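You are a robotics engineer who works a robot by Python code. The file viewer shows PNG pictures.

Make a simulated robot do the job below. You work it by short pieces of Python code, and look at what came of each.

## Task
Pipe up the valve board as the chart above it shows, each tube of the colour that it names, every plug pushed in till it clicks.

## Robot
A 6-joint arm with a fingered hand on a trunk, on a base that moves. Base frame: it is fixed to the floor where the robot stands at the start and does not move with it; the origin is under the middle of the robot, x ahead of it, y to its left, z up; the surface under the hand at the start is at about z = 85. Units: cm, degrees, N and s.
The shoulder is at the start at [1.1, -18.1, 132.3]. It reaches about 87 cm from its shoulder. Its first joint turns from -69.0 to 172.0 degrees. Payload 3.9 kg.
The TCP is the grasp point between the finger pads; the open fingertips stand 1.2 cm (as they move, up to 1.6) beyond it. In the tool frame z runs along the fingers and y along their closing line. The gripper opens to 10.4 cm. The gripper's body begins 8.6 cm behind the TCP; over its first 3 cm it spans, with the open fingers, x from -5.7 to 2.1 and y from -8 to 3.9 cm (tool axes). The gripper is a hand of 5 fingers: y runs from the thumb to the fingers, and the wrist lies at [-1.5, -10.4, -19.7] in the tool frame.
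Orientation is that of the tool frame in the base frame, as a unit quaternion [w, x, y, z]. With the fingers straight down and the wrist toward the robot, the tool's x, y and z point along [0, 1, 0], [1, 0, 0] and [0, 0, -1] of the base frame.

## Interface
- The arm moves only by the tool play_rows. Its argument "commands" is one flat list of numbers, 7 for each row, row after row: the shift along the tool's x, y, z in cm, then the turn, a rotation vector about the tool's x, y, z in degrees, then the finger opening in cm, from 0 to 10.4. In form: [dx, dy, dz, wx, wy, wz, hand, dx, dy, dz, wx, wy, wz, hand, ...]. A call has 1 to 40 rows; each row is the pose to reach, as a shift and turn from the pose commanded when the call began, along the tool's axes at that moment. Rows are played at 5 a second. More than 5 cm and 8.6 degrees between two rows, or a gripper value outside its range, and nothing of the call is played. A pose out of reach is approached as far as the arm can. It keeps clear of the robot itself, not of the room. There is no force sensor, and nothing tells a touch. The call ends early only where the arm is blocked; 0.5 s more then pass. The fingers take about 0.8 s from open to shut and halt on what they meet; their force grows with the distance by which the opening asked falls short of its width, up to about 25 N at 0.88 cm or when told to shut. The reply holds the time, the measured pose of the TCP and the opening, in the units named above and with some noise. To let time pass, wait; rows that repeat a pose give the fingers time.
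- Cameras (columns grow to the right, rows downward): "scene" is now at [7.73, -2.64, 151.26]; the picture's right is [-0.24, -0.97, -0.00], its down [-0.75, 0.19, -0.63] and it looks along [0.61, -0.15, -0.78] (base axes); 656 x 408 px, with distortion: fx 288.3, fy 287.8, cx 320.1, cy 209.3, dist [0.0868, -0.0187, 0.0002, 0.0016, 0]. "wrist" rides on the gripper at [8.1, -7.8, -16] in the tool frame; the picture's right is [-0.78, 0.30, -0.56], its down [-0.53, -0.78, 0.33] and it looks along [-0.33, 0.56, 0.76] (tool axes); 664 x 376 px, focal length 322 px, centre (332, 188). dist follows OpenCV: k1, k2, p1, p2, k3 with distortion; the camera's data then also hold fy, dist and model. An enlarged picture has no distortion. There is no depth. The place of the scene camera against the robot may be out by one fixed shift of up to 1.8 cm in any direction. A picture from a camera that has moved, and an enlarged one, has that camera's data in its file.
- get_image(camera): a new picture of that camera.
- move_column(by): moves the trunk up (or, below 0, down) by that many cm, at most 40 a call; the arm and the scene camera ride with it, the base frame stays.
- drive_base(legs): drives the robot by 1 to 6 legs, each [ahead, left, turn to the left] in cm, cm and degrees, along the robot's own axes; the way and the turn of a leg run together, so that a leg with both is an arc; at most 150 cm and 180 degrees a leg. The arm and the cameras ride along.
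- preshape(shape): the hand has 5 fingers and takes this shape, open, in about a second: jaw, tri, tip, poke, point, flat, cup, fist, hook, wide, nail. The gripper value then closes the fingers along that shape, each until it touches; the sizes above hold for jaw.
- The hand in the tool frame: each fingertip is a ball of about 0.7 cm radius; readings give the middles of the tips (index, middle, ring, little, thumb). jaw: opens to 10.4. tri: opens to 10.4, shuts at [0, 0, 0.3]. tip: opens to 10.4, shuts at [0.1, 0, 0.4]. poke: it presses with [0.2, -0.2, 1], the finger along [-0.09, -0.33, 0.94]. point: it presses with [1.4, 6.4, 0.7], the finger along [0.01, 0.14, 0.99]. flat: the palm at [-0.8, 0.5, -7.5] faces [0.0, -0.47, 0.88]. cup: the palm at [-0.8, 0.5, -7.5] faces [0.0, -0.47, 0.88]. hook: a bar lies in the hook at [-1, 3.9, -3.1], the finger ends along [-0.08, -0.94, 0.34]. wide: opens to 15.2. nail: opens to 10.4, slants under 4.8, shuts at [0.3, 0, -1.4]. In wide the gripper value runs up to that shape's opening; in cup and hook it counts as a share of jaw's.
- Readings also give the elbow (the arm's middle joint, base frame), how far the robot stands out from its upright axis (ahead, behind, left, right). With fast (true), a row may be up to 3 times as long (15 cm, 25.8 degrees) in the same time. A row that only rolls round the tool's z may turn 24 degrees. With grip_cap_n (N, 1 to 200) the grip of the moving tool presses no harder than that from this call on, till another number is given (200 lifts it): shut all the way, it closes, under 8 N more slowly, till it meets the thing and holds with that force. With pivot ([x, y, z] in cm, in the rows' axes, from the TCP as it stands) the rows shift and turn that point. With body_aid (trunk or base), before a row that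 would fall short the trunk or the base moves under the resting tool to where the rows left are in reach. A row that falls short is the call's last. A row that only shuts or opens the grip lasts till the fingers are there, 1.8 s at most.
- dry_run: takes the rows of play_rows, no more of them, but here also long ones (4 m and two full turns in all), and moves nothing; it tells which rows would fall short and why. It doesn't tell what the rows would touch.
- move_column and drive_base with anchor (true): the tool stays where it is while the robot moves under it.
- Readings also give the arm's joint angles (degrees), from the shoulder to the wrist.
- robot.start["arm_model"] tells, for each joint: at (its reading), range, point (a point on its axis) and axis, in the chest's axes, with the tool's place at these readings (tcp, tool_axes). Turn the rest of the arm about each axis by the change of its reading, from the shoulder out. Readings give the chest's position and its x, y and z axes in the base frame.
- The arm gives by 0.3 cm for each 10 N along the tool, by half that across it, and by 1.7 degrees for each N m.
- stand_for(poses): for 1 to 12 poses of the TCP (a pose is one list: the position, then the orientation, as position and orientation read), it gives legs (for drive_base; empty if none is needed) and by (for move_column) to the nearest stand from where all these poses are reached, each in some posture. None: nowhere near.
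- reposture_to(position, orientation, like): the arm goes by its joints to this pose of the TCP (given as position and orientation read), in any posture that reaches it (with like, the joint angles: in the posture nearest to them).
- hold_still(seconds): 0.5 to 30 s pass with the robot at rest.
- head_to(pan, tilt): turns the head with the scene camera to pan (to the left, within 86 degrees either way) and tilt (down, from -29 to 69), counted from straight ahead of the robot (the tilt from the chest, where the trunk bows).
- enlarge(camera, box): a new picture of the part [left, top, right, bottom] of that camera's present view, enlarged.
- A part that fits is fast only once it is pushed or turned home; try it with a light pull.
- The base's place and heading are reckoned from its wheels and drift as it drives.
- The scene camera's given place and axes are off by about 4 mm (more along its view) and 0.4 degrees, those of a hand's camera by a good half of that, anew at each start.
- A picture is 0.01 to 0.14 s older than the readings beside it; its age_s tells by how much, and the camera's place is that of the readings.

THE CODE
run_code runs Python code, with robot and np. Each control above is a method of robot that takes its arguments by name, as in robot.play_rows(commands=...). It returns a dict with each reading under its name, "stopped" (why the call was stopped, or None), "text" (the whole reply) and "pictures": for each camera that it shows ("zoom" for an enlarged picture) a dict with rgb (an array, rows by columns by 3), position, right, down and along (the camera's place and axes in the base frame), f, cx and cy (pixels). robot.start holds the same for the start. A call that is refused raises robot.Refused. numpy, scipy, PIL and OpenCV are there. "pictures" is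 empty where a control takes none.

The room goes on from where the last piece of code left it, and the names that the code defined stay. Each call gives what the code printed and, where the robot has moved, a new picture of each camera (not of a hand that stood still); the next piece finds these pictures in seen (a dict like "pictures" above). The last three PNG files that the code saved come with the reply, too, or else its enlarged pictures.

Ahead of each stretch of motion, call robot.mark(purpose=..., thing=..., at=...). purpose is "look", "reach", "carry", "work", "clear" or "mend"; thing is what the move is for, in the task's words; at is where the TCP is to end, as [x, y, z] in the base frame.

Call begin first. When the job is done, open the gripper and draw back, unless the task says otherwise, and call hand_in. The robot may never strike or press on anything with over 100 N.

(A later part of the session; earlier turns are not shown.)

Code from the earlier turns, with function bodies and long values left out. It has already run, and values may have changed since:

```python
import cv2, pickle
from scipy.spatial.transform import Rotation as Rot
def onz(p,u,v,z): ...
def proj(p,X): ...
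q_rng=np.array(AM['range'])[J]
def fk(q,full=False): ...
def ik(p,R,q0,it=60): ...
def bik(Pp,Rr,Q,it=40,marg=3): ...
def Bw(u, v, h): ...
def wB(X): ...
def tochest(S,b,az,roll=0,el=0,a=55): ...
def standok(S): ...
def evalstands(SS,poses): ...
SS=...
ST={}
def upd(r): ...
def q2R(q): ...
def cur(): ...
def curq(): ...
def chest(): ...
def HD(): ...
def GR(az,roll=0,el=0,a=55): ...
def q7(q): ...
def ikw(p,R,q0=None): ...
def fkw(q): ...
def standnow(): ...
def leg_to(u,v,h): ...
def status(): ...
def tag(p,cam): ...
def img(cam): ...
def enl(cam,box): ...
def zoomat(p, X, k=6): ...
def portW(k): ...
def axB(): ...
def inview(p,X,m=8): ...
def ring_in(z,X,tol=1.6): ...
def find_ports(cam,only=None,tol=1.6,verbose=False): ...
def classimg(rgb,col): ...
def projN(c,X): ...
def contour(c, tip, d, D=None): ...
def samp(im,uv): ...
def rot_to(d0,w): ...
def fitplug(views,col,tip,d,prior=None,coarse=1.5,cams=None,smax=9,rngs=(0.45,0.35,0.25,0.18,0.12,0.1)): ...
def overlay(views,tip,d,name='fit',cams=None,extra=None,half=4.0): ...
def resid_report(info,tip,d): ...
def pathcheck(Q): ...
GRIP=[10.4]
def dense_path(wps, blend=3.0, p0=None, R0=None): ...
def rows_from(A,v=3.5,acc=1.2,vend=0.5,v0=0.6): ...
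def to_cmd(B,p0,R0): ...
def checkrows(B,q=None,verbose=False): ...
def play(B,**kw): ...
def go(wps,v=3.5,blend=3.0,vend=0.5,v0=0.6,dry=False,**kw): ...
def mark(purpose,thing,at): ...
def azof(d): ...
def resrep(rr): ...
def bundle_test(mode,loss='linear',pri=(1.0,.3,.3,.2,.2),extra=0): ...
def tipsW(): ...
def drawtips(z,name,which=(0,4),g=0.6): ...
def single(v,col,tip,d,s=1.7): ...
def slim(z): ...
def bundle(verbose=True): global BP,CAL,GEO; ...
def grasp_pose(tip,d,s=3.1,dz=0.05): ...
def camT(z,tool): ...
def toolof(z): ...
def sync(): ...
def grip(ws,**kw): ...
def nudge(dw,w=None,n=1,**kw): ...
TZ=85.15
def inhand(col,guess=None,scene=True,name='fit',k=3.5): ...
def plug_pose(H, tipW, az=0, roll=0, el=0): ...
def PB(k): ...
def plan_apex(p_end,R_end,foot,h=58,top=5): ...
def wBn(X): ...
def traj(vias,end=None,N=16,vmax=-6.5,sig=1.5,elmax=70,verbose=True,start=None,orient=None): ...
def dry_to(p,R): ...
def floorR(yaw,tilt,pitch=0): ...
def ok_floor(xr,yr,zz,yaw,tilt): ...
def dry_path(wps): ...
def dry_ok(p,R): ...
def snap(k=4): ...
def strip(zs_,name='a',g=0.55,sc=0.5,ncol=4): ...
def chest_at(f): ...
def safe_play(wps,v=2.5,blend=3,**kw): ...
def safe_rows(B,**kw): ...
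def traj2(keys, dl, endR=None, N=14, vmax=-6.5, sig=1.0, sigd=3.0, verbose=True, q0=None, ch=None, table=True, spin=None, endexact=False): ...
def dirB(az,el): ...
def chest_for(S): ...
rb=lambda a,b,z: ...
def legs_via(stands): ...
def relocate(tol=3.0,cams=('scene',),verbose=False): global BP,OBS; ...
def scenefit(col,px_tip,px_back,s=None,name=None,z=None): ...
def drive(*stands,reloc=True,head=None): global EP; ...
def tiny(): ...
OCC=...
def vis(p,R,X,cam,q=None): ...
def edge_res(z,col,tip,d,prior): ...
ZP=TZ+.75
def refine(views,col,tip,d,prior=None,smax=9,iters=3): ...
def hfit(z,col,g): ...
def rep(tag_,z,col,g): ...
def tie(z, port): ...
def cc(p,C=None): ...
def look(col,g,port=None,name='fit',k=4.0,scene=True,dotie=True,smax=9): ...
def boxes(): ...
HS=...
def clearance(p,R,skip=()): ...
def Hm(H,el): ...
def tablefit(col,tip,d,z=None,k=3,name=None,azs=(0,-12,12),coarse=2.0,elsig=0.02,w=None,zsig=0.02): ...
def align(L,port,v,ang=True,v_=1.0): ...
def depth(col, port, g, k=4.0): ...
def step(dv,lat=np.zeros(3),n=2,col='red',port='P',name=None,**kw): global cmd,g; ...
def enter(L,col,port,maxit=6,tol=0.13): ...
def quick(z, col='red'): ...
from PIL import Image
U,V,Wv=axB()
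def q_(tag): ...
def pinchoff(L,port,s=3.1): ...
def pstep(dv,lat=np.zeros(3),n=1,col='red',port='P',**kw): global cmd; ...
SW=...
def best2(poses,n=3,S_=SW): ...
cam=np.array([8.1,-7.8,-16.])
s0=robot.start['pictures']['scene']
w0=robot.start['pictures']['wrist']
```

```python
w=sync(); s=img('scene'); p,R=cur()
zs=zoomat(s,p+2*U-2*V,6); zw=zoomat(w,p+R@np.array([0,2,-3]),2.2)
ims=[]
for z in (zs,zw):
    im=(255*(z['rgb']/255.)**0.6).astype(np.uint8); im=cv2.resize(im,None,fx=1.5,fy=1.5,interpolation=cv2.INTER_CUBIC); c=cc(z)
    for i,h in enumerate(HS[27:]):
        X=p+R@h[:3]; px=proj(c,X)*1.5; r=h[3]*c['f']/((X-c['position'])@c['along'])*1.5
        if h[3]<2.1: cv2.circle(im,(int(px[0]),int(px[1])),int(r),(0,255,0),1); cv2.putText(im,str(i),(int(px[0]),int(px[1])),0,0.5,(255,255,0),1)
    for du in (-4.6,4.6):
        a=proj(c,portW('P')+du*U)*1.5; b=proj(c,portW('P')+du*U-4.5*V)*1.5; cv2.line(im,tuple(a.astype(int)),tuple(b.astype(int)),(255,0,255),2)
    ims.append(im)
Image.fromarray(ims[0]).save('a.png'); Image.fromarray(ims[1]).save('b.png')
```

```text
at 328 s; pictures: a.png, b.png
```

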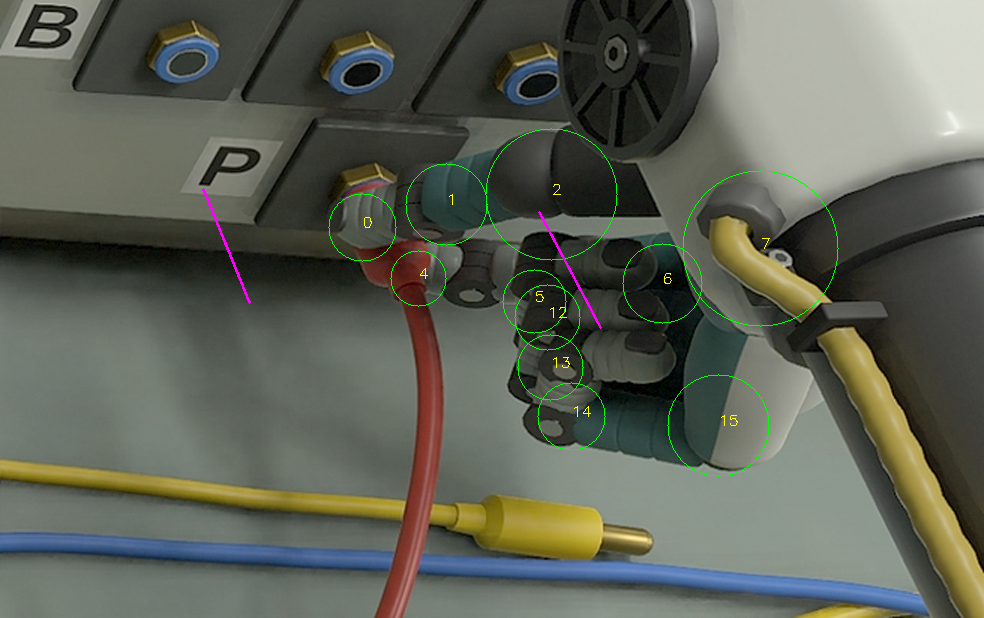

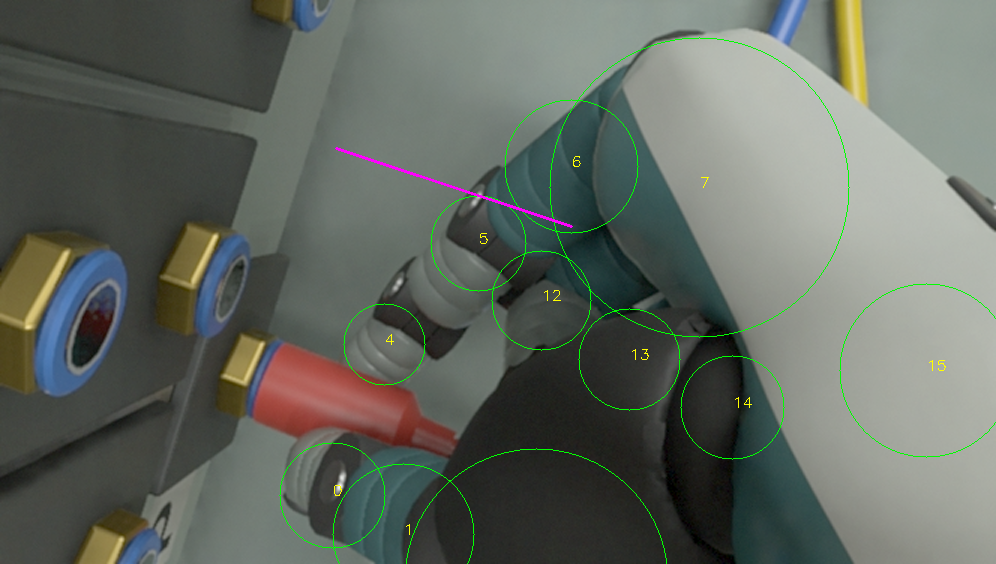

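```python
SF=np.array([S for S in [(u,v,h,z) for u in range(-76,9,4) for v in (-60,-64,-68,-72) for h in range(-24,49,8) for z in (111,119,127,135)] if standok(S)],float); print(len(SF))
def marg2(Q):
    m=np.minimum(Q-q_rng[:,0],q_rng[:,1]-Q); m[:,2]=np.minimum(m[:,2],Q[:,2]-12); return np.minimum(m.min(1),-Q[:,4]-10)
def ev(S_,poses,seed=[25,25,55,-25,-80,140.]):
    M=[];QQ=[]
    for ps in poses:
        T=[tochest(S,*ps) for S in S_]; Pp=np.array([t[0] for t in T]); Rr=np.array([t[1] for t in T])
        sd=np.array(seed,float); sd[5]=np.clip(110-ps[1]*0.9,-150,160)
        Q,e=bik(Pp,Rr,np.tile(sd,(len(S_),1)),it=30,marg=0); M.append(np.where(e<0.1,marg2(Q),-50-e)); QQ.append(Q)
    return np.array(M),np.array(QQ)
def best3(poses,n=3,S_=SF):
    M,QQ=ev(S_,poses); m=M.min(0)
    for i in np.argsort(-m)[:n]: print('  ',S_[i],M[:,i].round(0),[np.round(q).astype(int).tolist() for q in QQ[:,i]])
    return m
for b in ([43,-22,1],[54,-28.6,1],[21.5,-32,1],[5,-25.8,1]):
    for az in (-75,-90):
        for a in (55,70):
            print(b,az,a); best3([(np.array(b),az,0,0,a)],n=1)
```

```text
2520
[43, -22, 1] -75 55
   [-28. -64.   8. 119.] [21.] [[41, 43, 33, -17, -94, 151]]
[43, -22, 1] -75 70
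   [-16. -60.   0. 135.] [18.] [[37, 25, 30, -15, -93, 154]]
[43, -22, 1] -90 55
   [-24. -60.   0. 119.] [11.] [[50, 32, 28, -25, -104, 161]]
[43, -22, 1] -90 70
   [-28. -64.  32. 111.] [11.] [[-30, 88, 34, 82, -99, 161]]
[54, -28.6, 1] -75 55
   [-24. -60.   0. 119.] [25.] [[33, 46, 41, -12, -90, 146]]
[54, -28.6, 1] -75 70
   [-20. -60.   8. 127.] [24.] [[23, 51, 36, 9, -91, 143]]
[54, -28.6, 1] -90 55
   [-20. -60.   0. 119.] [16.] [[43, 41, 31, -17, -99, 156]]
[54, -28.6, 1] -90 70
   [-16. -60.   8. 127.] [14.] [[30, 48, 32, 7, -101, 155]]
[21.5, -32, 1] -75 55
   [-52. -72.   8. 119.] [20.] [[39, 46, 32, -14, -91, 150]]
[21.5, -32, 1] -75 70
   [-32. -64. -24. 135.] [21.] [[40, 0, 34, -36, -94, 151]]
[21.5, -32, 1] -90 55
   [-44. -68.  -8. 119.] [10.] [[51, 23, 31, -31, -105, 160]]
[21.5, -32, 1] -90 70
   [-48. -72.  24. 119.] [11.] [[28, 63, 23, 19, -103, 153]]
[5, -25.8, 1] -75 55
   [-68. -68.  16. 119.] [18.] [[28, 54, 36, -1, -93, 154]]
[5, -25.8, 1] -75 70
   [-64. -72.  32. 119.] [19.] [[0, 72, 34, 44, -96, 152]]
[5, -25.8, 1] -90 55
   [-60. -72.  24. 119.] [5.] [[35, 54, 26, -1, -104, 167]]
[5, -25.8, 1] -90 70
   [-64. -68.  40. 119.] [8.] [[-52, 83, 33, 102, -86, 164]]
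at 328 s; pictures: none, as the robot has not moved
```

```python
def benchmap(name='map',box=(-62,62,-42,8),sc=11,h=0.4,tiles=True,g_=0.7):
    s=img('scene'); u0,u1,v0,v1=box; us=np.arange(u0,u1,1/sc); vs_=np.arange(v1,v0,-1/sc); UU,VV=np.meshgrid(us,vs_); U,V,W=axB()
    X=Bw(0,0,h)+UU[...,None]*U+VV[...,None]*V; Xf=X.reshape(-1,3); out=np.zeros((Xf.shape[0],3),np.float32); wt=np.zeros(Xf.shape[0],np.float32)
    for l in (0,131,262,393,437):
        for t in (60,150,240,272):
            bx=[l,t,l+218.6,t+136]
            c0=cc(s); 
            z=enl('scene',bx); c=cc(z); D=Xf-c['position']; zz=D@c['along']; px=c['cx']+c['f']*(D@c['right'])/zz; py=c['cy']+c['f']*(D@c['down'])/zz; H_,W_=z['rgb'].shape[:2]
            ok=(zz>0)&(px>2)&(py>2)&(px<W_-3)&(py<H_-3)
            if ok.sum()==0: continue
            im=cv2.remap(z['rgb'],px.reshape(UU.shape).astype(np.float32),py.reshape(UU.shape).astype(np.float32),cv2.INTER_LINEAR).reshape(-1,3)
            w_=np.where(ok,np.minimum(np.minimum(px,W_-px),np.minimum(py,H_-py)),0).astype(np.float32)**2; out+=im*w_[:,None]; wt+=w_
    im=(255*(out/np.maximum(wt,1e-6)[:,None]/255.)**g_).reshape(*UU.shape,3).astype(np.uint8).copy()
    for u in range(int(np.ceil(u0/10))*10,int(u1)+1,10):
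        x=int((u-u0)*sc)
        if x<im.shape[1]: im[::6,x]=(255,255,255); cv2.putText(im,str(u),(x+2,12),0,0.45,(255,0,255),1)
    for v in range(int(np.ceil(v0/10))*10,int(v1)+1,10):
        y=int((v1-v)*sc)
        if y<im.shape[0]: im[y,::6]=(255,255,255); cv2.putText(im,str(v),(2,y-2),0,0.45,(255,0,255),1)
    Image.fromarray(im).save(name+'.png')
benchmap()
```

```text
at 328 s; pictures: map.png
```

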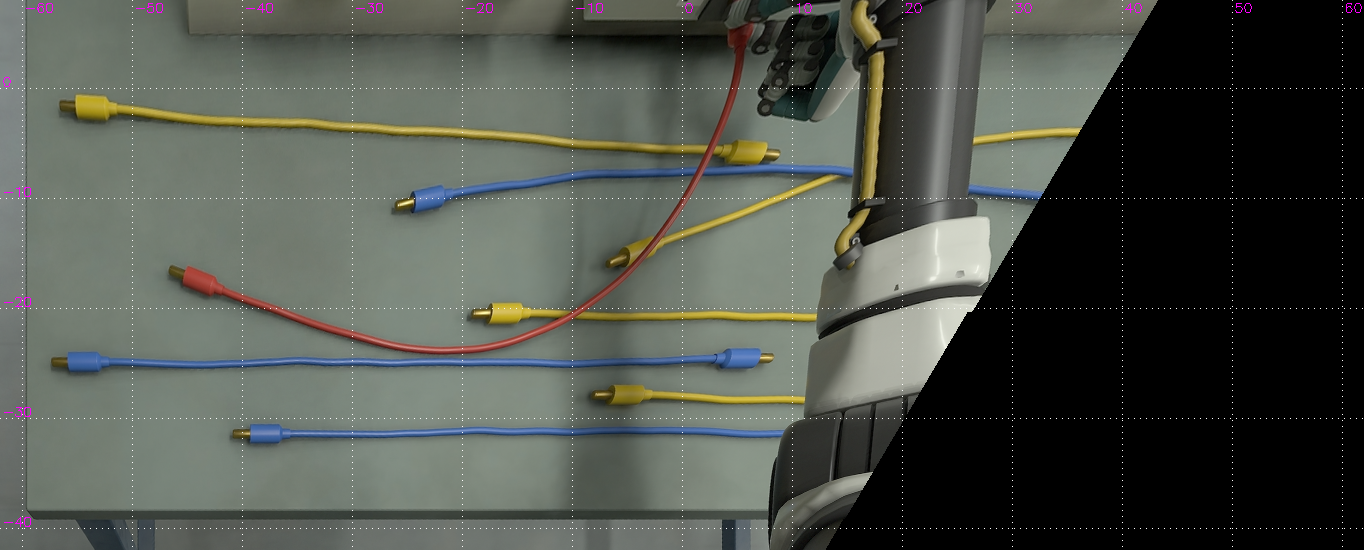

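```python
def ins_pose(port,a,roll,v=1.47,s=3.1,az=0,el=0):
    R=GR(az,roll,el,a); dl=np.array([np.sin(np.radians(a)),0,np.cos(np.radians(a))]); tl=np.array([0,0,0.33])+s*dl
    return portW(port)+v*V-R@tl,R
for port in ['1B','2B','3B','4B','1A','2A','4A','CLAMP_OUT','LIFT_OUT','LIFT_IN','HOOD_IN','HOOD_OUT','SHUT_OUT','SHUT_IN','SUP']:
    print(port,[ (a,clearance(*ins_pose(port,a,38,v=1.6),skip=('port'+port,))[0][:2]) for a in (55,60,65,70,75)])
hd=cc(img('scene'))['position']
for roll in (25,38,50):
    p,R=ins_pose('1B',62,roll,v=-0.4); q,e=ikw(p,R,curq()); print(roll,q.round(0),round(e,2),'vis',round(vis(p,R,portW('1B')-0.6*V,hd,q),1))
for az in (90,100,110):
    for a in (60,70):
        R=GR(az,0,0,a); q,e=ikw(Bw(-3.7,-14.8,1.1),R); print(az,a,q.round(0),round(e,2))
```

```text
1B [(55, (1.7, 'manifold')), (60, (1.4, 'supply')), (65, (0.0, 'supply')), (70, (0.0, 'supply')), (75, (0.0, 'supply'))]
2B [(55, (1.7, 'manifold')), (60, (1.5, 'supply')), (65, (0.4, 'supply')), (70, (0.0, 'supply')), (75, (0.0, 'supply'))]
3B [(55, (1.7, 'manifold')), (60, (1.7, 'manifold')), (65, (1.5, 'port3A')), (70, (1.3, 'port3A')), (75, (0.8, 'board'))]
4B [(55, (1.7, 'manifold')), (60, (1.7, 'manifold')), (65, (1.5, 'port4A')), (70, (1.3, 'HOOD')), (75, (0.7, 'HOOD'))]
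1A [(55, (1.7, 'manifold')), (60, (1.6, 'knob')), (65, (0.0, 'knob')), (70, (0.0, 'knob')), (75, (0.0, 'knob'))]
2A [(55, (1.7, 'manifold')), (60, (1.7, 'manifold')), (65, (0.6, 'knob')), (70, (0.0, 'knob')), (75, (0.0, 'knob'))]
4A [(55, (1.7, 'manifold')), (60, (1.7, 'manifold')), (65, (1.7, 'manifold')), (70, (1.7, 'manifold')), (75, (0.8, 'chart'))]
CLAMP_OUT [(55, (1.6, 'CLAMP')), (60, (1.6, 'CLAMP')), (65, (1.5, 'SHUT')), (70, (1.1, 'SHUT')), (75, (0.8, 'board'))]
LIFT_OUT [(55, (1.6, 'LIFT')), (60, (1.6, 'LIFT')), (65, (1.1, 'HOOD')), (70, (0.8, 'HOOD')), (75, (0.5, 'HOOD'))]
LIFT_IN [(55, (1.6, 'LIFT')), (60, (1.6, 'LIFT')), (65, (1.5, 'HOOD')), (70, (1.1, 'HOOD')), (75, (0.8, 'board'))]
HOOD_IN [(55, (1.6, 'HOOD')), (60, (1.6, 'HOOD')), (65, (1.6, 'HOOD')), (70, (1.6, 'HOOD')), (75, (1.6, 'HOOD'))]
HOOD_OUT [(55, (1.6, 'HOOD')), (60, (1.6, 'HOOD')), (65, (1.6, 'HOOD')), (70, (1.6, 'HOOD')), (75, (1.4, 'chart'))]
SHUT_OUT [(55, (1.6, 'SHUT')), (60, (1.6, 'SHUT')), (65, (1.6, 'SHUT')), (70, (1.6, 'SHUT')), (75, (0.8, 'chart'))]
SHUT_IN [(55, (1.6, 'SHUT')), (60, (1.6, 'SHUT')), (65, (1.6, 'SHUT')), (70, (1.6, 'SHUT')), (75, (1.6, 'SHUT'))]
SUP [(55, (1.7, 'supply')), (60, (1.7, 'supply')), (65, (1.7, 'supply')), (70, (1.7, 'supply')), (75, (0.8, 'chart'))]
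25 [ 28.  39.  86.  18. -94. 115.] 0.01 vis -2.0
38 [ 26.  46.  85.  37. -90. 120.] 0.0 vis 2.0
50 [ 24.  52.  81.  54. -84. 121.] 0.0 vis 0.6
90 60 [-16.  72.  84. 105. -31.   1.] 0.0
90 70 [-21.  73.  92.  78. -27.  23.] 0.0
100 60 [ -5.  67.  75. 108. -47. -15.] 0.0
100 70 [-12.  70.  86.  93. -38.  -2.] 0.0
110 60 [  7.  61.  65. 104. -62. -27.] 0.01
110 70 [ -3.  66.  78.  98. -51. -19.] 0.01
at 328 s; pictures: none, as the robot has not moved
```

```python
tY=Bw(-7.0,-16.2,0.75); dY=dirB(112,0)
Rg=GR(108,0,0,60); G=tY-3.1*dY
hov=G+np.array([0,0,9.5])-4*dY
p,R=cur()
p1=p-4.5*R[:,2]-2.0*V
A0=dense_path([(p+0.05*V,R,2.7),(p1,R,2.7)],blend=0.5)
A1=traj([p1+[0,0,3]-3*V],end=(hov,Rg),start=(p1,R),N=12,vmax=-2.5)
A1[:,7]=2.7
if A1[0,3:7]@A0[-1,3:7]<0: A1[:,3:7]*=-1
B=rows_from(np.vstack([A0,A1[1:]]),v=4.0); print(len(B),checkrows(B))
print(min(clearance(b[:3],Rot.from_quat(b[3:7]).as_matrix(),skip=('portP',))[0] for b in B))
```

```text
[ 3. -6. 10.] az 4 el 0 roll 38 [  4.  66.  85.  56. -65. 123.] maxv -2.8
[ 2. -8. 11.] az 25 el -3 roll 30 [  4.  69.  83.  63. -64.  98.] maxv -4.3
[ 2. -9. 12.] az 44 el -5 roll 26 [  5.  71.  81.  71. -64.  73.] maxv -5.2
[  2. -10.  12.] az 62 el -5 roll 23 [  6.  72.  78.  81. -63.  49.] maxv -4.5
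[  1. -11.  11.] az 79 el -4 roll 17 [  7.  73.  74.  91. -63.  26.] maxv -4.5
[  0. -13.  11.] az 94 el -3 roll 10 [  7.  73.  71. 102. -64.   2.] maxv -5.2
[ -0. -14.  10.] az 108 el -5 roll 0 [  7.  73.  68. 113. -65. -21.] maxv -6.5
20 {'margin': 43.5, 'maxstep': 11.2, 'arm_clear': 23.3, 'q': array([  7.,  73.,  68., 113., -65., -21.])}
(2.1, 'manifold', 4)
at 328 s; pictures: none, as the robot has not moved
```

```python
mark('clear','red tube plug in port P',p1)
grip([2.7])
go([(p1,R,2.9)],v=2.5,vend=0.8)
r=upd(robot.preshape(shape='tri')); GRIP[0]=10.4; print(r['fingertips'],r['grip_width'])
sync()
mark('reach','yellow tube plug',hov)
A1=traj([p1+[0,0,3]-3*V],end=(hov,Rg),N=12,vmax=-2.5,verbose=False); A1[:,7]=np.interp(np.arange(len(A1)),[0,len(A1)*0.6],[10.4,3.2])
B=rows_from(A1,v=4.0); print(checkrows(B)); r=safe_rows(B); print(r['fingertips'])
tY,dY,sc=tablefit('yellow',tY,dY,name='fit')
```

```text
4 rows; err uvh [-0.14 -0.07  0.05] ang 0.07 w 2.77 tcp [ 2.4  -6.57 10.2 ]
[[0.83, 5.35, 0.38], [-0.88, 5.33, 0.36], [-2.49, -0.71, -5.53], [-3.68, -0.74, -6.14], [-0.04, -5.79, 0.19]] 9.92
{'margin': 48.9, 'maxstep': 10.2, 'arm_clear': 26.6, 'q': array([  9.,  71.,  66., 110., -66., -21.])}
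18 rows; err uvh [0.14 0.03 0.13] ang 0.5 w 3.16 tcp [ -0.29 -13.52  10.38]
[[0.85, 2.29, 0.42], [-0.85, 2.35, 0.36], [-2.49, -0.71, -5.53], [-3.59, -0.71, -6.25], [-0.04, -2.37, 0.34]]
plug [ -6.84 -16.14   0.76] az 111.5 el 0.0 score 0.83
at 336 s; pictures: scene, wrist, fit.png
```

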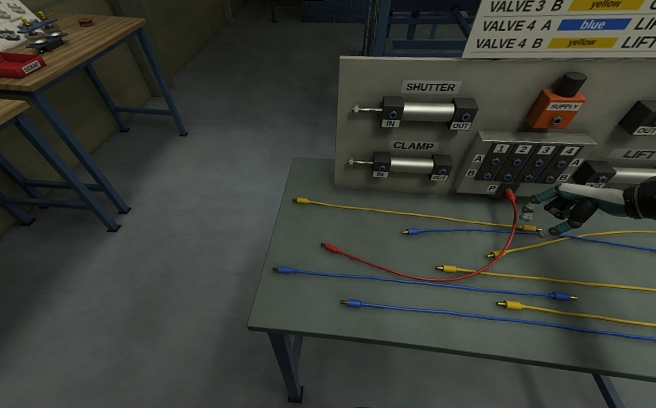

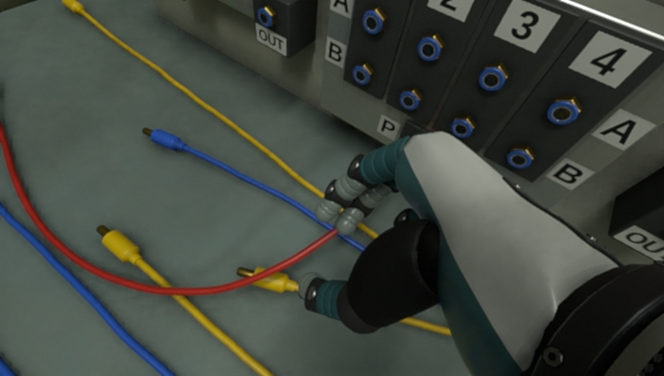

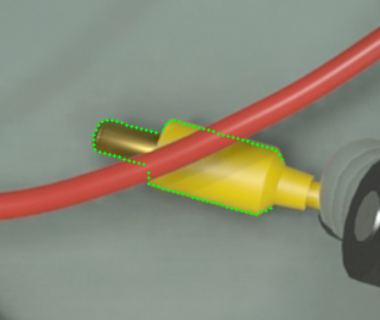

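```python
def cmask(rgb,col):
    x=rgb.astype(np.float32)+1; r,g_,b=x[...,0],x[...,1],x[...,2]
    if col=='red': return (r/g_>1.7)&(r/b>1.7)&(r>45)
    if col=='yellow': return (r/b>2.0)&(g_/b>1.7)&(r/g_<1.5)&(r>60)
    return (b/r>1.6)&(b/g_>1.25)&(b>50)
from scipy import ndimage as ndi
def tube3d(col,X,kw=2,ks=4,hr=(0,14)):
    w=sync(); s=img('scene'); zw=zoomat(w,X,kw); zs=zoomat(s,X,ks); mw=cmask(zw['rgb'],col); ms=cmask(zs['rgb'],col)
    dw=ndi.distance_transform_edt(mw); ds=ndi.distance_transform_edt(ms); rid=(dw>=ndi.maximum_filter(dw,5)-0.3)&(dw>2)
    ys,xs=np.nonzero(rid); idx=np.argsort(xs)[::max(1,len(xs)//30)]; cw_,cs_=cc(zw),cc(zs); out=[]
    for i in idx:
        Xs=np.array([onz(cw_,xs[i],ys[i],TZ+h) for h in np.arange(hr[0],hr[1],0.1)]); px=projN(cs_,Xs)
        val=ndi.map_coordinates(ds,[px[:,1],px[:,0]],order=1,cval=0)
        if val.max()>1.2: out.append(wB(Xs[val.argmax()]))
    return np.array(out)
print(tube3d('red',tY-2*dY+[0,0,2]).round(1))
```

```text
[[ -9.8 -22.4  10. ]
 [ -9.8 -22.4   9. ]
 [-14.1 -22.7   0.7]
 [ -9.7 -22.    6.8]
 [-12.1 -22.    1.1]
 [-11.2 -21.6   1.3]
 [-10.8 -21.4   1.2]
 [-10.4 -21.1   1.1]
 [-10.1 -20.8   0.7]
 [-10.  -20.6   0.3]
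 [ -9.3 -20.3   0.8]
 [ -9.  -20.    0.7]
 [ -8.5 -19.8   1.3]
 [ -8.1 -19.6   1.3]
 [ -7.7 -19.3   1.6]
 [ -7.4 -19.1   1.7]
 [ -6.4 -18.3   2.2]
 [ -5.7 -17.7   2.5]
 [ -5.6 -17.4   2.4]
 [ -5.2 -17.1   2.9]
 [ -4.8 -16.6   3.2]
 [ -4.5 -16.3   3.3]
 [ -4.2 -15.7   3.4]
 [ -3.7 -15.1   3.9]
 [ -3.4 -14.7   4.1]
 [ -3.1 -14.1   4.4]
 [ -2.8 -13.6   4.5]
 [ -2.4 -12.8   4.9]
 [ -2.2 -12.2   5.5]
 [ -1.8 -11.4   5.5]
 [ -1.7 -11.1   5.6]]
at 336 s; pictures: 981_zoom.png, 982_zoom.png
```

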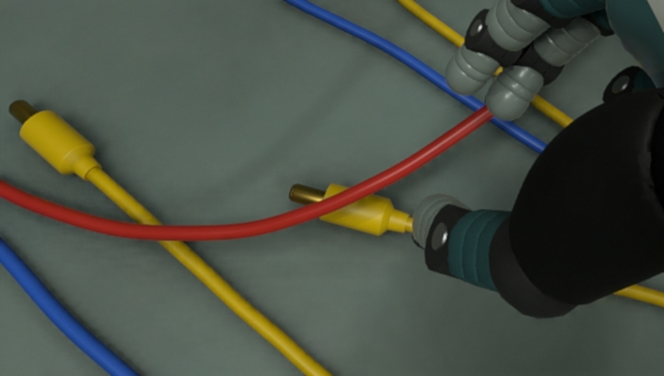

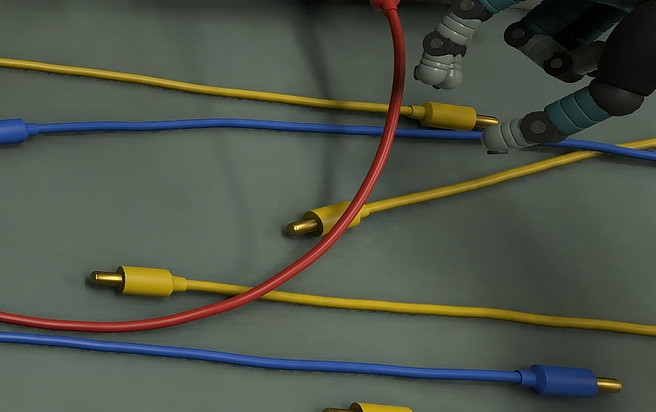

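```python
def tri_pose(tip,d,a=60,s=3.0,az=None,h=1.35,roll=-6):
    Rg=GR(azof(d) if az is None else az,roll,0,a); G=tip-s*d; p=G-0.35*Rg[:,2]; p[2]=TZ+h
    return p,Rg
pg,Rg=tri_pose(tY,dY)
print(wB(pg),ikw(pg,Rg,curq()))
mark('reach','yellow tube plug',pg)
go([(pg-7.0*dY+[0,0,5.5],Rg,3.0),(pg-6*dY+[0,0,1.8],Rg,2.9),(pg-1.0*dY+[0,0,0.5],Rg,2.8),(pg+[0,0,0.25],Rg,2.8)],v=2.2,blend=2.0,vend=0.3)
tY2,dY2,sc=tablefit('yellow',tY,dY,name='fit',k=4,azs=(0,),coarse=0.8)
p,R=cur(); print('tool tip',R.T@(tY2-p),R.T@dY2, 'tips',ST['fingertips'])
```

```text
[ -3.88 -15.01   1.35] (array([  4.23,  62.69,  64.92, 113.26, -59.09, -35.25]), np.float64(0.0026029989976783115))
8 rows; err uvh [-0.05 -0.04 -0.05] ang 0.16 w 2.82 tcp [ -3.93 -15.05   1.55]
plug [ -6.83 -16.28   0.75] az 111.3 el -0.1 score 1.0
tool tip [ 2.31 -0.17  2.19] [0.86 0.   0.5 ] tips [[0.87, 2.1, 0.44], [-0.93, 2.16, 0.4], [-2.49, -0.71, -5.53], [-3.59, -0.71, -6.25], [-0.01, -2.21, 0.27]]
at 339 s; pictures: scene, wrist, fit.png
```

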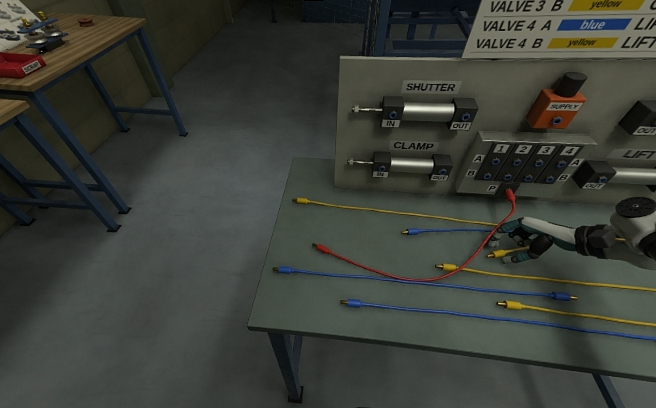

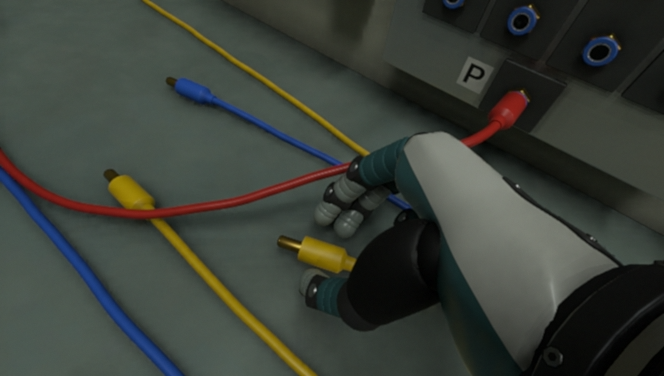

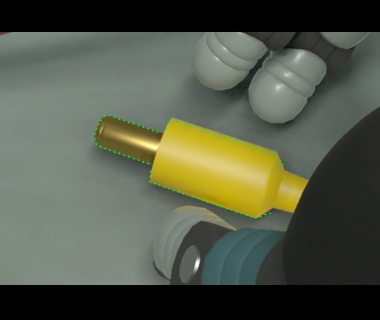

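```python
pg,Rg=tri_pose(tY2,dY2); p,R=cur()
nudge(pg-p,n=1)
r=grip([0],grip_cap_n=5); print(r['fingertips'],r['grip_width'])
sync(); p,R=cur(); g=(R.T@(tY2-p),R.T@dY2)
Z=[snap()]; L=look('yellow',g,name='fit'); g=L['H']; print(wB(L['tip']),wB(p))
```

```text
[[0.75, 0.41, 0.27], [-0.8, 1.0, 0.36], [-2.53, -0.7, -5.79], [-3.59, -0.78, -6.36], [0.02, -1.35, 0.32]] 0.45
t 341.4 tool tip [ 2.3  -0.22  2.49] s 3.03 out 0.61 a 57.4 yaw -0.4 pts [41, 23] | rel port  az 111.8 el -2.5 ties []
[ -6.88 -16.48   0.6 ] [ -3.91 -15.18   1.62]
at 342 s; pictures: scene, wrist, fit.png
```

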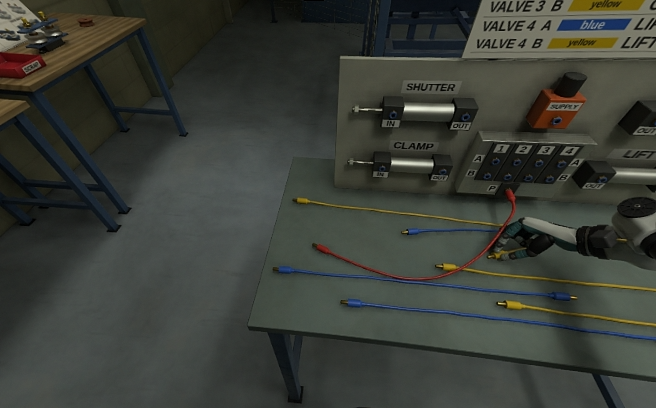

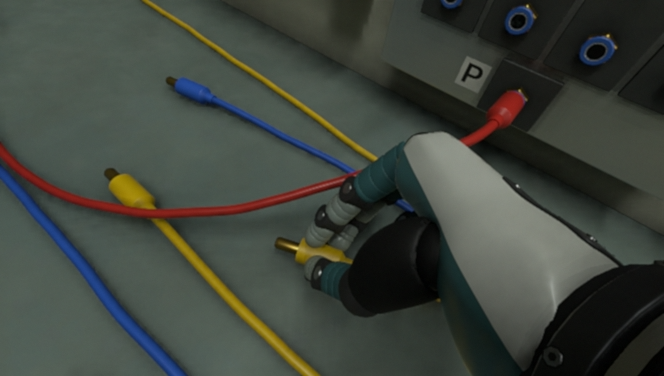

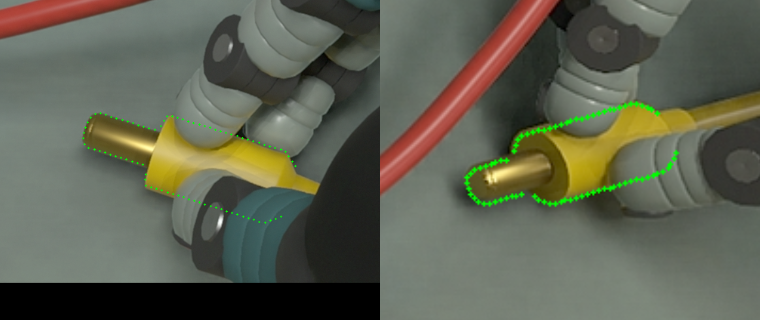

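```python
c0,C0=chest(); hd=cc(img('scene'))['position']; hd_c=C0.T@(hd-c0); print(hd_c)
def vis_at(S,p,R,X):
    c,C=chest_for(S); Rc=C.T@R; q,e=ik(C.T@(p-c),Rc,np.array([20,40,80,20,-80,115.])); cam=c+C@hd_c
    d=cam-X; d/=np.linalg.norm(d); Sp=p+OCC[:,:3]@R.T; r=list(OCC[:,3]); r[12]=6.0
    jp=c+fk(q,True)[2]@C.T; ax=fk(q,True)[3]@C.T; w0=jp[3]+ax[3]*((jp[4]-jp[3])@ax[3])
    Sp=np.vstack([Sp,[w0,w0-7*ax[3],w0-14*ax[3],jp[2]]]); r+=[6,4,4.5,6]
    t=np.clip((Sp-X)@d,0.1,None); an=np.degrees(np.arctan2(np.linalg.norm(Sp-X-t[:,None]*d,axis=1)-r,t))
    return round(float(an.min()),1),int(an.argmin()),round(float(marg2(q[None])[0]) if e<0.1 else -99)
for port in ['1B','2B','1A','2A']:
  for a in (66,70):
    for roll in (15,22,28,52,58):
        p,R=ins_pose(port,a,roll,v=1.6); cl=clearance(p,R,skip=('port'+port,))[0]
        if cl[0]<0.7: continue
        p,R=ins_pose(port,a,roll,v=-0.4)
        print(port,a,roll,cl[:2],[vis_at(S,p,R,portW(port)-0.7*V) for S in [(-42,-70.5,18,127),(-42,-70.5,18,117),(-52,-70.5,12,127),(-56,-70,10,119)]])
tiny()
```

```text
[12.29 -2.29 18.55]
1B 66 15 (1.5, 'port2B') [(-6.8, 1, 19), (-4.5, 14, 8), (-4.2, 14, 31), (-0.2, 14, 26)]
1B 66 22 (1.4, 'port2B') [(-2.3, 1, 19), (-0.2, 0, 7), (0.8, 14, 30), (1.8, 15, 25)]
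1B 66 28 (1.0, 'supply') [(1.7, 1, 20), (-2.4, 0, 7), (3.6, 0, 30), (1.0, 0, 25)]
1B 70 15 (1.3, 'port2B') [(-6.9, 1, 17), (-2.1, 1, 6), (-2.5, 14, 29), (-2.8, 15, 25)]
1B 70 22 (1.3, 'port1A') [(-2.1, 1, 17), (-0.3, 0, 5), (1.3, 15, 29), (0.2, 15, 25)]
2B 66 15 (0.9, 'supply') [(-4.3, 14, 23), (-2.6, 14, 11), (-2.2, 14, 36), (-1.0, 15, 33)]
2B 66 52 (1.5, 'port2A') [(0.5, 0, 28), (-1.6, 0, 16), (4.1, 0, -99), (5.2, 0, -99)]
2B 66 58 (1.4, 'portP') [(1.6, 0, 29), (0.4, 0, 17), (5.6, 0, -99), (6.7, 16, -99)]
2B 70 52 (1.3, 'port2A') [(0.4, 0, 25), (-1.6, 0, 12), (4.0, 0, -99), (5.2, 0, -99)]
2B 70 58 (1.3, 'port2A') [(1.5, 0, 25), (0.3, 0, 13), (5.6, 0, -99), (6.1, 16, -99)]
1A 66 15 (1.5, 'port2A') [(-6.4, 14, 14), (-2.0, 14, 3), (-3.0, 14, 25), (-1.6, 15, 22)]
1A 66 22 (1.4, 'port2A') [(-0.9, 1, 14), (-3.0, 0, 2), (2.0, 14, 24), (0.2, 0, 21)]
1A 66 28 (1.4, 'port2A') [(0.8, 0, 14), (-5.0, 0, 2), (1.5, 0, 24), (-0.7, 0, 21)]
1A 70 15 (1.3, 'port2A') [(-5.0, 1, 12), (-3.9, 15, 2), (-1.3, 15, 24), (-3.7, 15, 21)]
1A 70 22 (1.3, 'port2A') [(-0.3, 1, 11), (-3.1, 0, 1), (0.9, 15, 23), (0.1, 0, 21)]
1A 70 28 (1.3, 'port2A') [(0.6, 0, 12), (-5.1, 0, 1), (1.4, 0, 23), (-0.8, 0, 22)]
2A 66 15 (1.5, 'port3A') [(-3.9, 14, 17), (-0.7, 14, 7), (-1.0, 14, 30), (-1.8, 15, 29)]
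2A 66 52 (1.5, 'port3A') [(-0.6, 0, 23), (-1.8, 0, 10), (3.5, 0, -99), (5.3, 0, -99)]
2A 66 58 (1.6, 'port3A') [(0.8, 0, 24), (0.4, 0, 11), (5.4, 0, -99), (7.4, 16, -99)]
2A 70 15 (1.3, 'port3A') [(-2.8, 14, 15), (-2.7, 15, 6), (-1.9, 15, 30), (-2.1, 15, 22)]
2A 70 52 (1.3, 'port3A') [(-0.7, 0, 19), (-1.9, 0, 7), (3.4, 0, -99), (5.3, 0, -99)]
2A 70 58 (1.4, 'port3A') [(0.8, 0, 20), (0.4, 0, 8), (5.3, 0, -99), (6.8, 16, -99)]
at 342 s; pictures: none, as the robot has not moved
```

```python
mark('mend','yellow tube plug',pg)
tY2,dY2=L['tip'].copy(),L['d'].copy(); tY2[2]=ZP; dY2[2]=0; dY2/=np.linalg.norm(dY2)
pg,Rg=tri_pose(tY2,dY2,a=67,h=1.18,roll=-5); p,R=cur()
grip([2.6])
go([(pg,Rg,2.6)],v=1.2,vend=0.3)
sync(); print(wB(cur()[0]))
tY2,dY2,sc=tablefit('yellow',tY2,dY2,name='fit',k=4,azs=(0,),coarse=0.8)
p,R=cur(); print('tool tip',R.T@(tY2-p),R.T@dY2, 'tips',ST['fingertips'])
s=img('scene'); z=zoomat(s,p,6); Image.fromarray((255*(z['rgb'][100:310,200:480]/255.)**0.7).astype(np.uint8)).resize((840,630),Image.BICUBIC).save('a.png')
```

```text
4 rows; err uvh [ 0.   -0.03  0.07] ang 0.43 w 2.65 tcp [ -3.95 -15.37   1.25]
[ -4.07 -15.46   1.17]
plug [ -7.03 -16.08   0.75] az 111.0 el -0.4 score 0.99
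tool tip [2.56 0.49 1.6 ] [0.92 0.01 0.4 ] tips [[0.79, 1.93, 0.33], [-0.96, 1.94, 0.41], [-2.46, -0.76, -5.64], [-3.63, -0.79, -6.16], [-0.02, -1.97, 0.3]]
at 344 s; pictures: scene, wrist, fit.png, a.png
```

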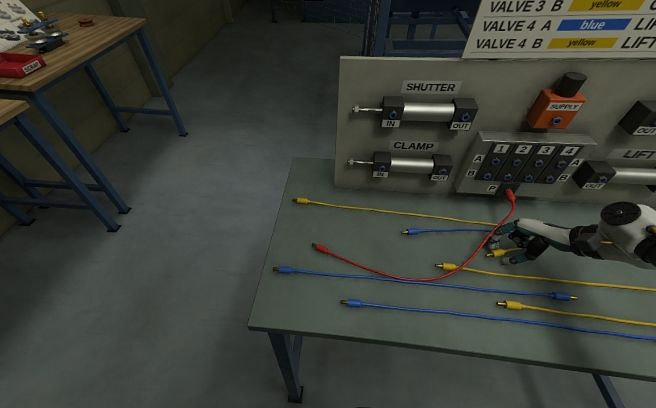

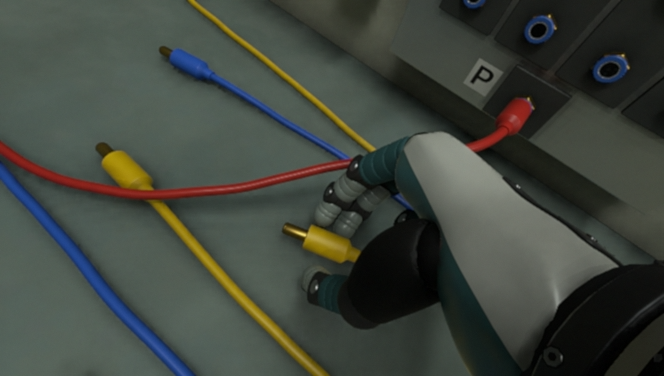

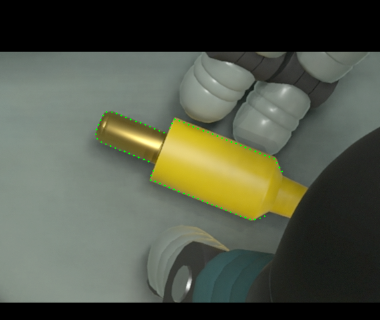

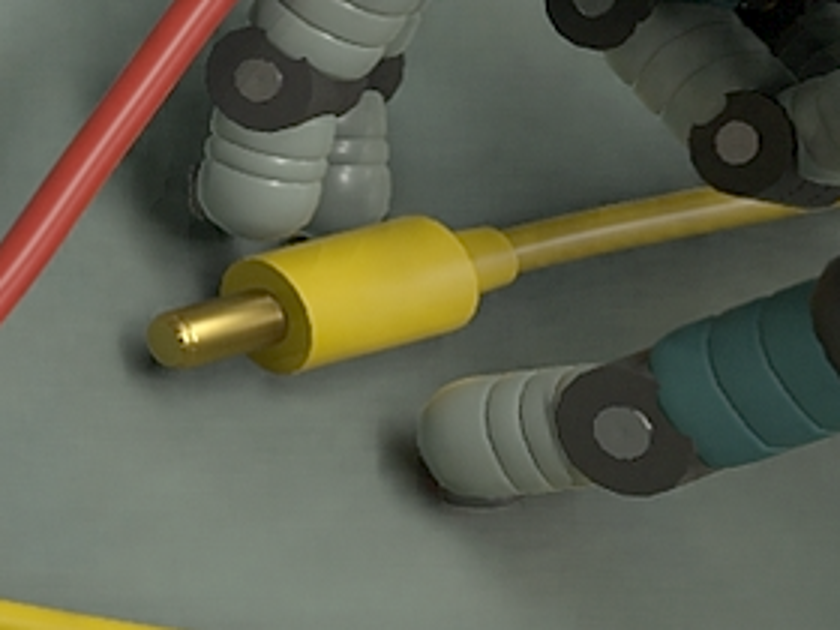

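```python
pg,Rg=tri_pose(tY2,dY2,a=67,h=1.17,roll=-5); p,R=cur(); dlt=pg-p; dlt[2]=0; print(R.T@dlt)
nudge(dlt,w=2.0,n=1)
r=grip([0],grip_cap_n=5); print(r['fingertips'],r['grip_width'])
sync(); p,R=cur(); g=(R.T@(tY2-p),R.T@dY2)
L=look('yellow',g,name='fit'); g=L['H']; print(wB(L['tip']),wB(p))
```

```text
[-0.16  0.46 -0.03]
[[0.79, 1.51, 0.34], [-0.79, 1.54, 0.31], [-2.48, -0.63, -6.29], [-3.63, -0.55, -6.88], [0.11, -1.24, 0.16]] 1.98
t 346.0 tool tip [2.65 0.3  1.73] s 2.92 out 0.15 a 64.6 yaw 1.3 pts [46, 34] | rel port  az 110.3 el -2.0 ties []
[ -7.12 -15.94   0.65] [ -4.09 -15.11   1.17]
at 346 s; pictures: scene, wrist, fit.png
```

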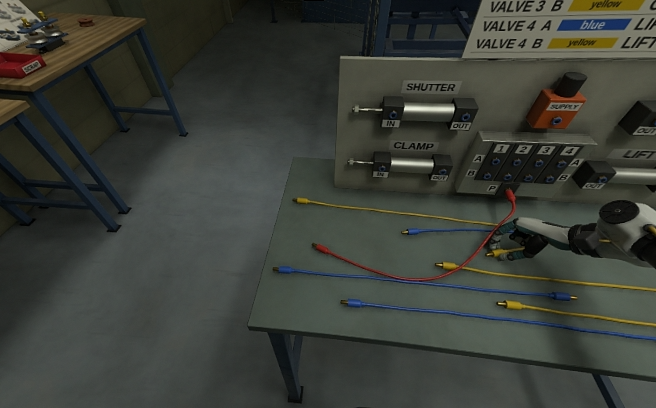

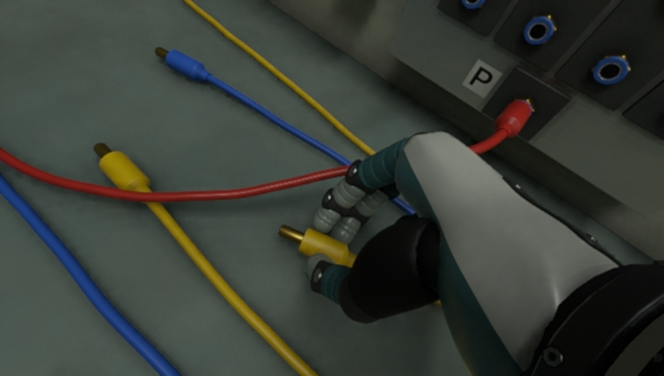

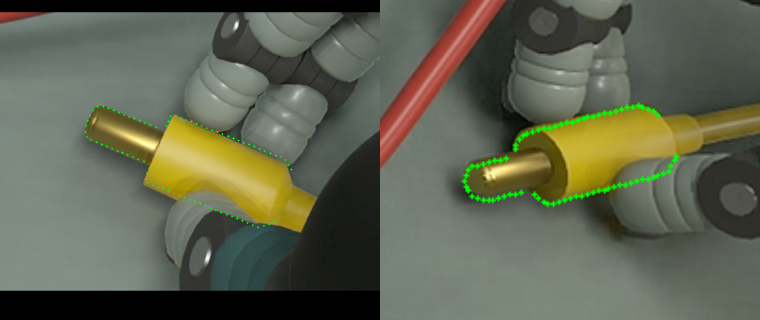

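```python
mark('carry','yellow tube plug to port 1B',portW('1B')-4*V)
Z=[snap()]
nudge(np.array([0,0,0.7])-0.3*dY2,n=1,grip_cap_n=8); Z.append(snap()); rep('8N',Z[-1],'yellow',g)
r=nudge(np.array([0,0,0.8])-0.8*dY2,n=1,grip_cap_n=14); Z.append(snap()); rep('14N',Z[-1],'yellow',g); print(r['fingertips'])
strip(Z,sc=0.7,ncol=3)
L=look('yellow',g,name='fit'); g=L['H']; print(wB(L['tip']))
```

```text
8N t 346.8 tip [ 2.9  -0.11  0.9 ] s 2.88 out 0.03 a 79.6 yaw -2.0 sc 0.72 w 1.43
14N t 347.6 tip [2.62 0.26 1.77] s 2.92 out 0.12 a 63.0 yaw 4.6 sc 0.61 w 1.28
[[0.81, 1.18, 0.29], [-0.9, 1.3, 0.46], [-2.5, -0.35, -6.42], [-3.78, -0.45, -6.93], [0.12, -1.18, 0.14]]
t 347.6 tool tip [2.55 0.31 1.96] s 2.96 out 0.19 a 60.7 yaw 2.5 pts [39, 25] | rel port  az 108.8 el -5.7 ties []
[ -6.07 -15.52   1.69]
at 348 s; pictures: scene, wrist, a.png, fit.png
```

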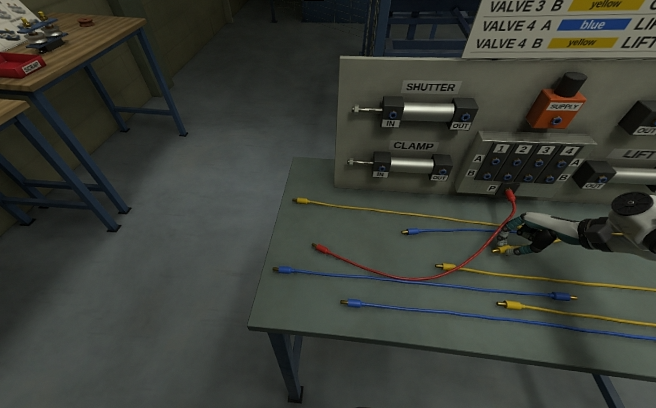

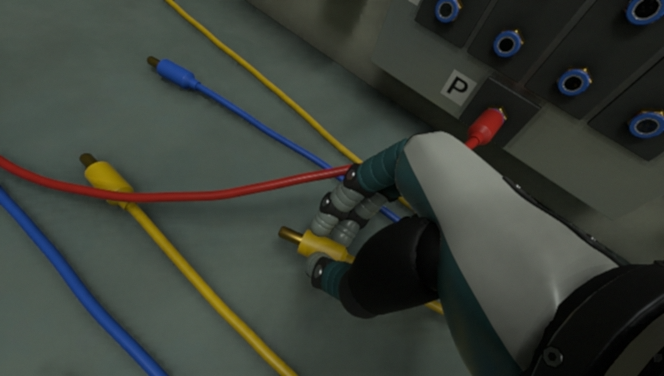

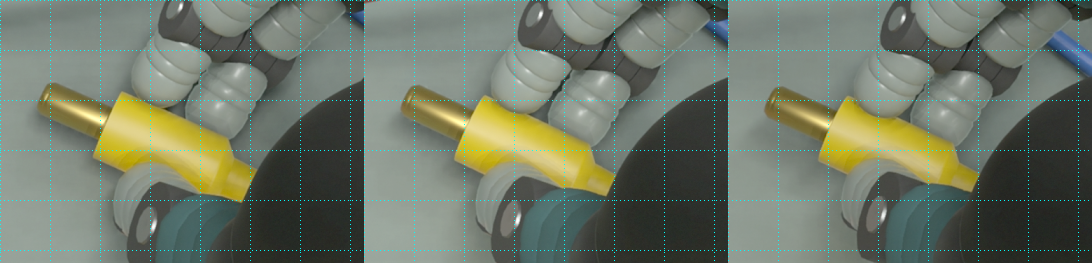

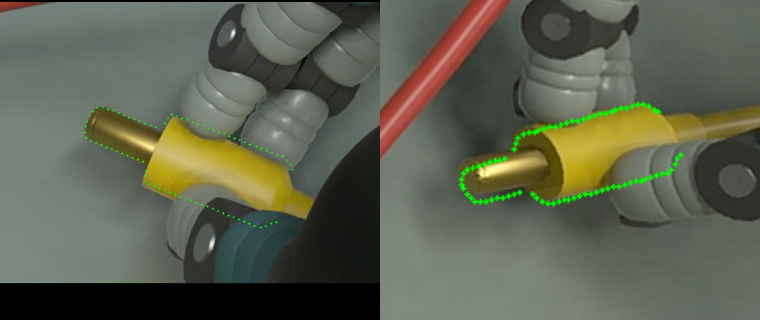

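```python
Z=[]
r=nudge(np.array([0,0,0.6])-1.4*dY2,n=1,grip_cap_n=19); Z.append(snap()); print(r['fingertips'])
L=look('yellow',g,name=None); g=L['H']
if L['H'][0][2]<2.4:
    r=nudge(np.array([0,0,0.6])-1.4*dY2,n=1,grip_cap_n=25); Z.append(snap()); print(r['fingertips'])
    L=look('yellow',g,name='fit'); g=L['H']
strip(Z,sc=0.7,ncol=3); print(wB(L['tip']))
```

```text
[[0.81, 1.18, 0.29], [-0.96, 1.31, 0.4], [-2.5, -0.35, -6.42], [-3.78, -0.45, -6.93], [0.12, -1.18, 0.14]]
t 348.5 tool tip [2.6  0.31 1.76] s 2.9 out 0.15 a 63.8 yaw 5.2 pts [56, 10] | rel port  az 106.2 el -2.5 ties []
[[0.78, 0.75, 0.16], [-0.93, 0.5, 0.09], [-2.5, -0.35, -6.42], [-3.78, -0.45, -6.93], [0.15, -0.05, -0.07]]
t 349.4 tool tip [1.92 0.27 4.42] s 3.42 out 2.87 a 64.5 yaw 5.4 pts [57, 67] | rel port  az 106.2 el -1.8 ties []
[ -3.8  -14.26   0.52]
at 350 s; pictures: scene, wrist, fit.png, a.png
```

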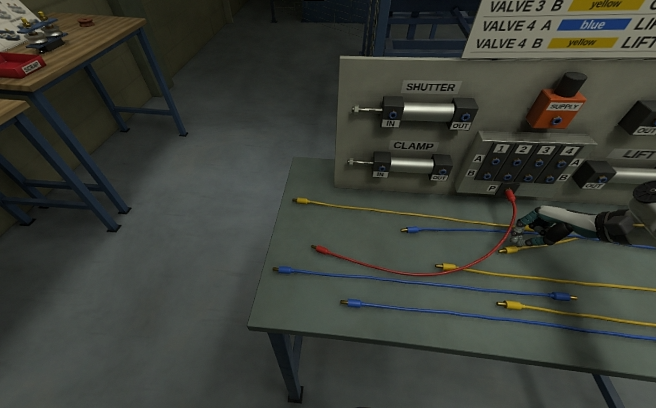

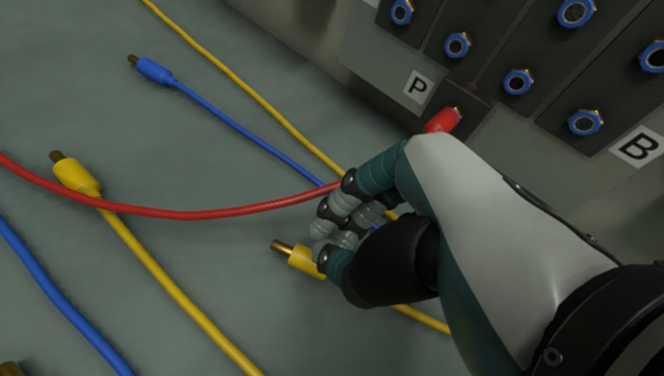

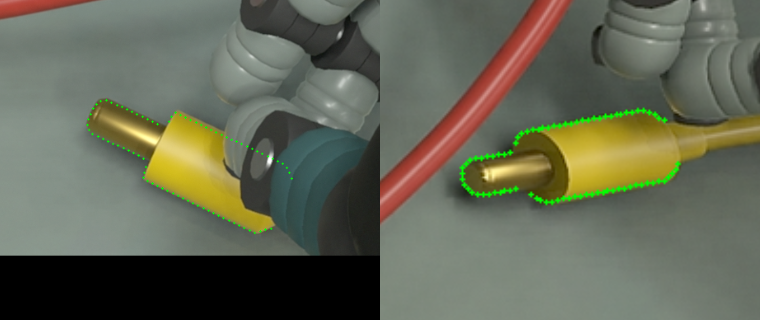

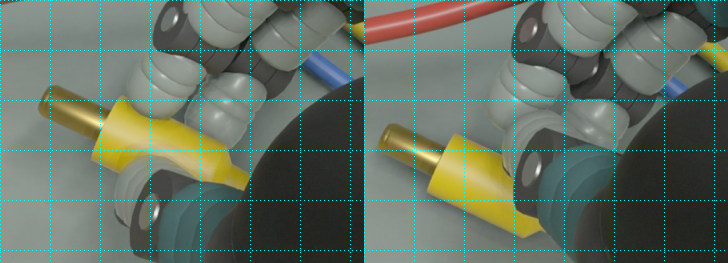

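```python
tY,dY,sc=tablefit('yellow',L['tip'],L['d'],k=4,azs=(0,),coarse=0.8)
pg,Rg=tri_pose(tY,dY,a=75,h=1.05,roll=-6); p,R=cur(); print(wB(pg),wB(p),ikw(pg,Rg,curq()))
mark('mend','yellow tube plug',pg)
go([(pg+[0,0,2.0]-0.5*dY,Rg,2.9),(pg,Rg,2.7)],v=1.3,vend=0.3,blend=1.0)
tY2,dY2,sc=tablefit('yellow',tY,dY,name='fit',k=4,azs=(0,),coarse=0.8)
p,R=cur(); print('tcp',wB(p),'tool tip',R.T@(tY2-p),R.T@dY2, 'tips',ST['fingertips'])
```

```text
plug [ -3.76 -14.34   0.77] az 107.0 el 0.4 score 0.82
[ -0.79 -13.47   1.05] [ -0.33 -13.46   3.8 ] (array([ -6.53,  67.81,  77.23, 100.98, -40.41, -24.11]), np.float64(0.0017171768568683581))
6 rows; err uvh [ 0.06 -0.05  0.28] ang 0.27 w 2.66 tcp [ -0.73 -13.52   1.33]
plug [ -3.78 -14.62   0.76] az 106.9 el 0.1 score 0.99
tcp [ -0.8  -13.71   1.26] tool tip [ 2.89 -0.06  1.28] [ 0.97 -0.    0.25] tips [[0.93, 2.16, 0.44], [-0.95, 2.18, 0.39], [-2.48, -0.73, -5.44], [-3.6, -0.79, -6.16], [-0.06, -2.08, 0.27]]
at 351 s; pictures: scene, wrist, fit.png
```

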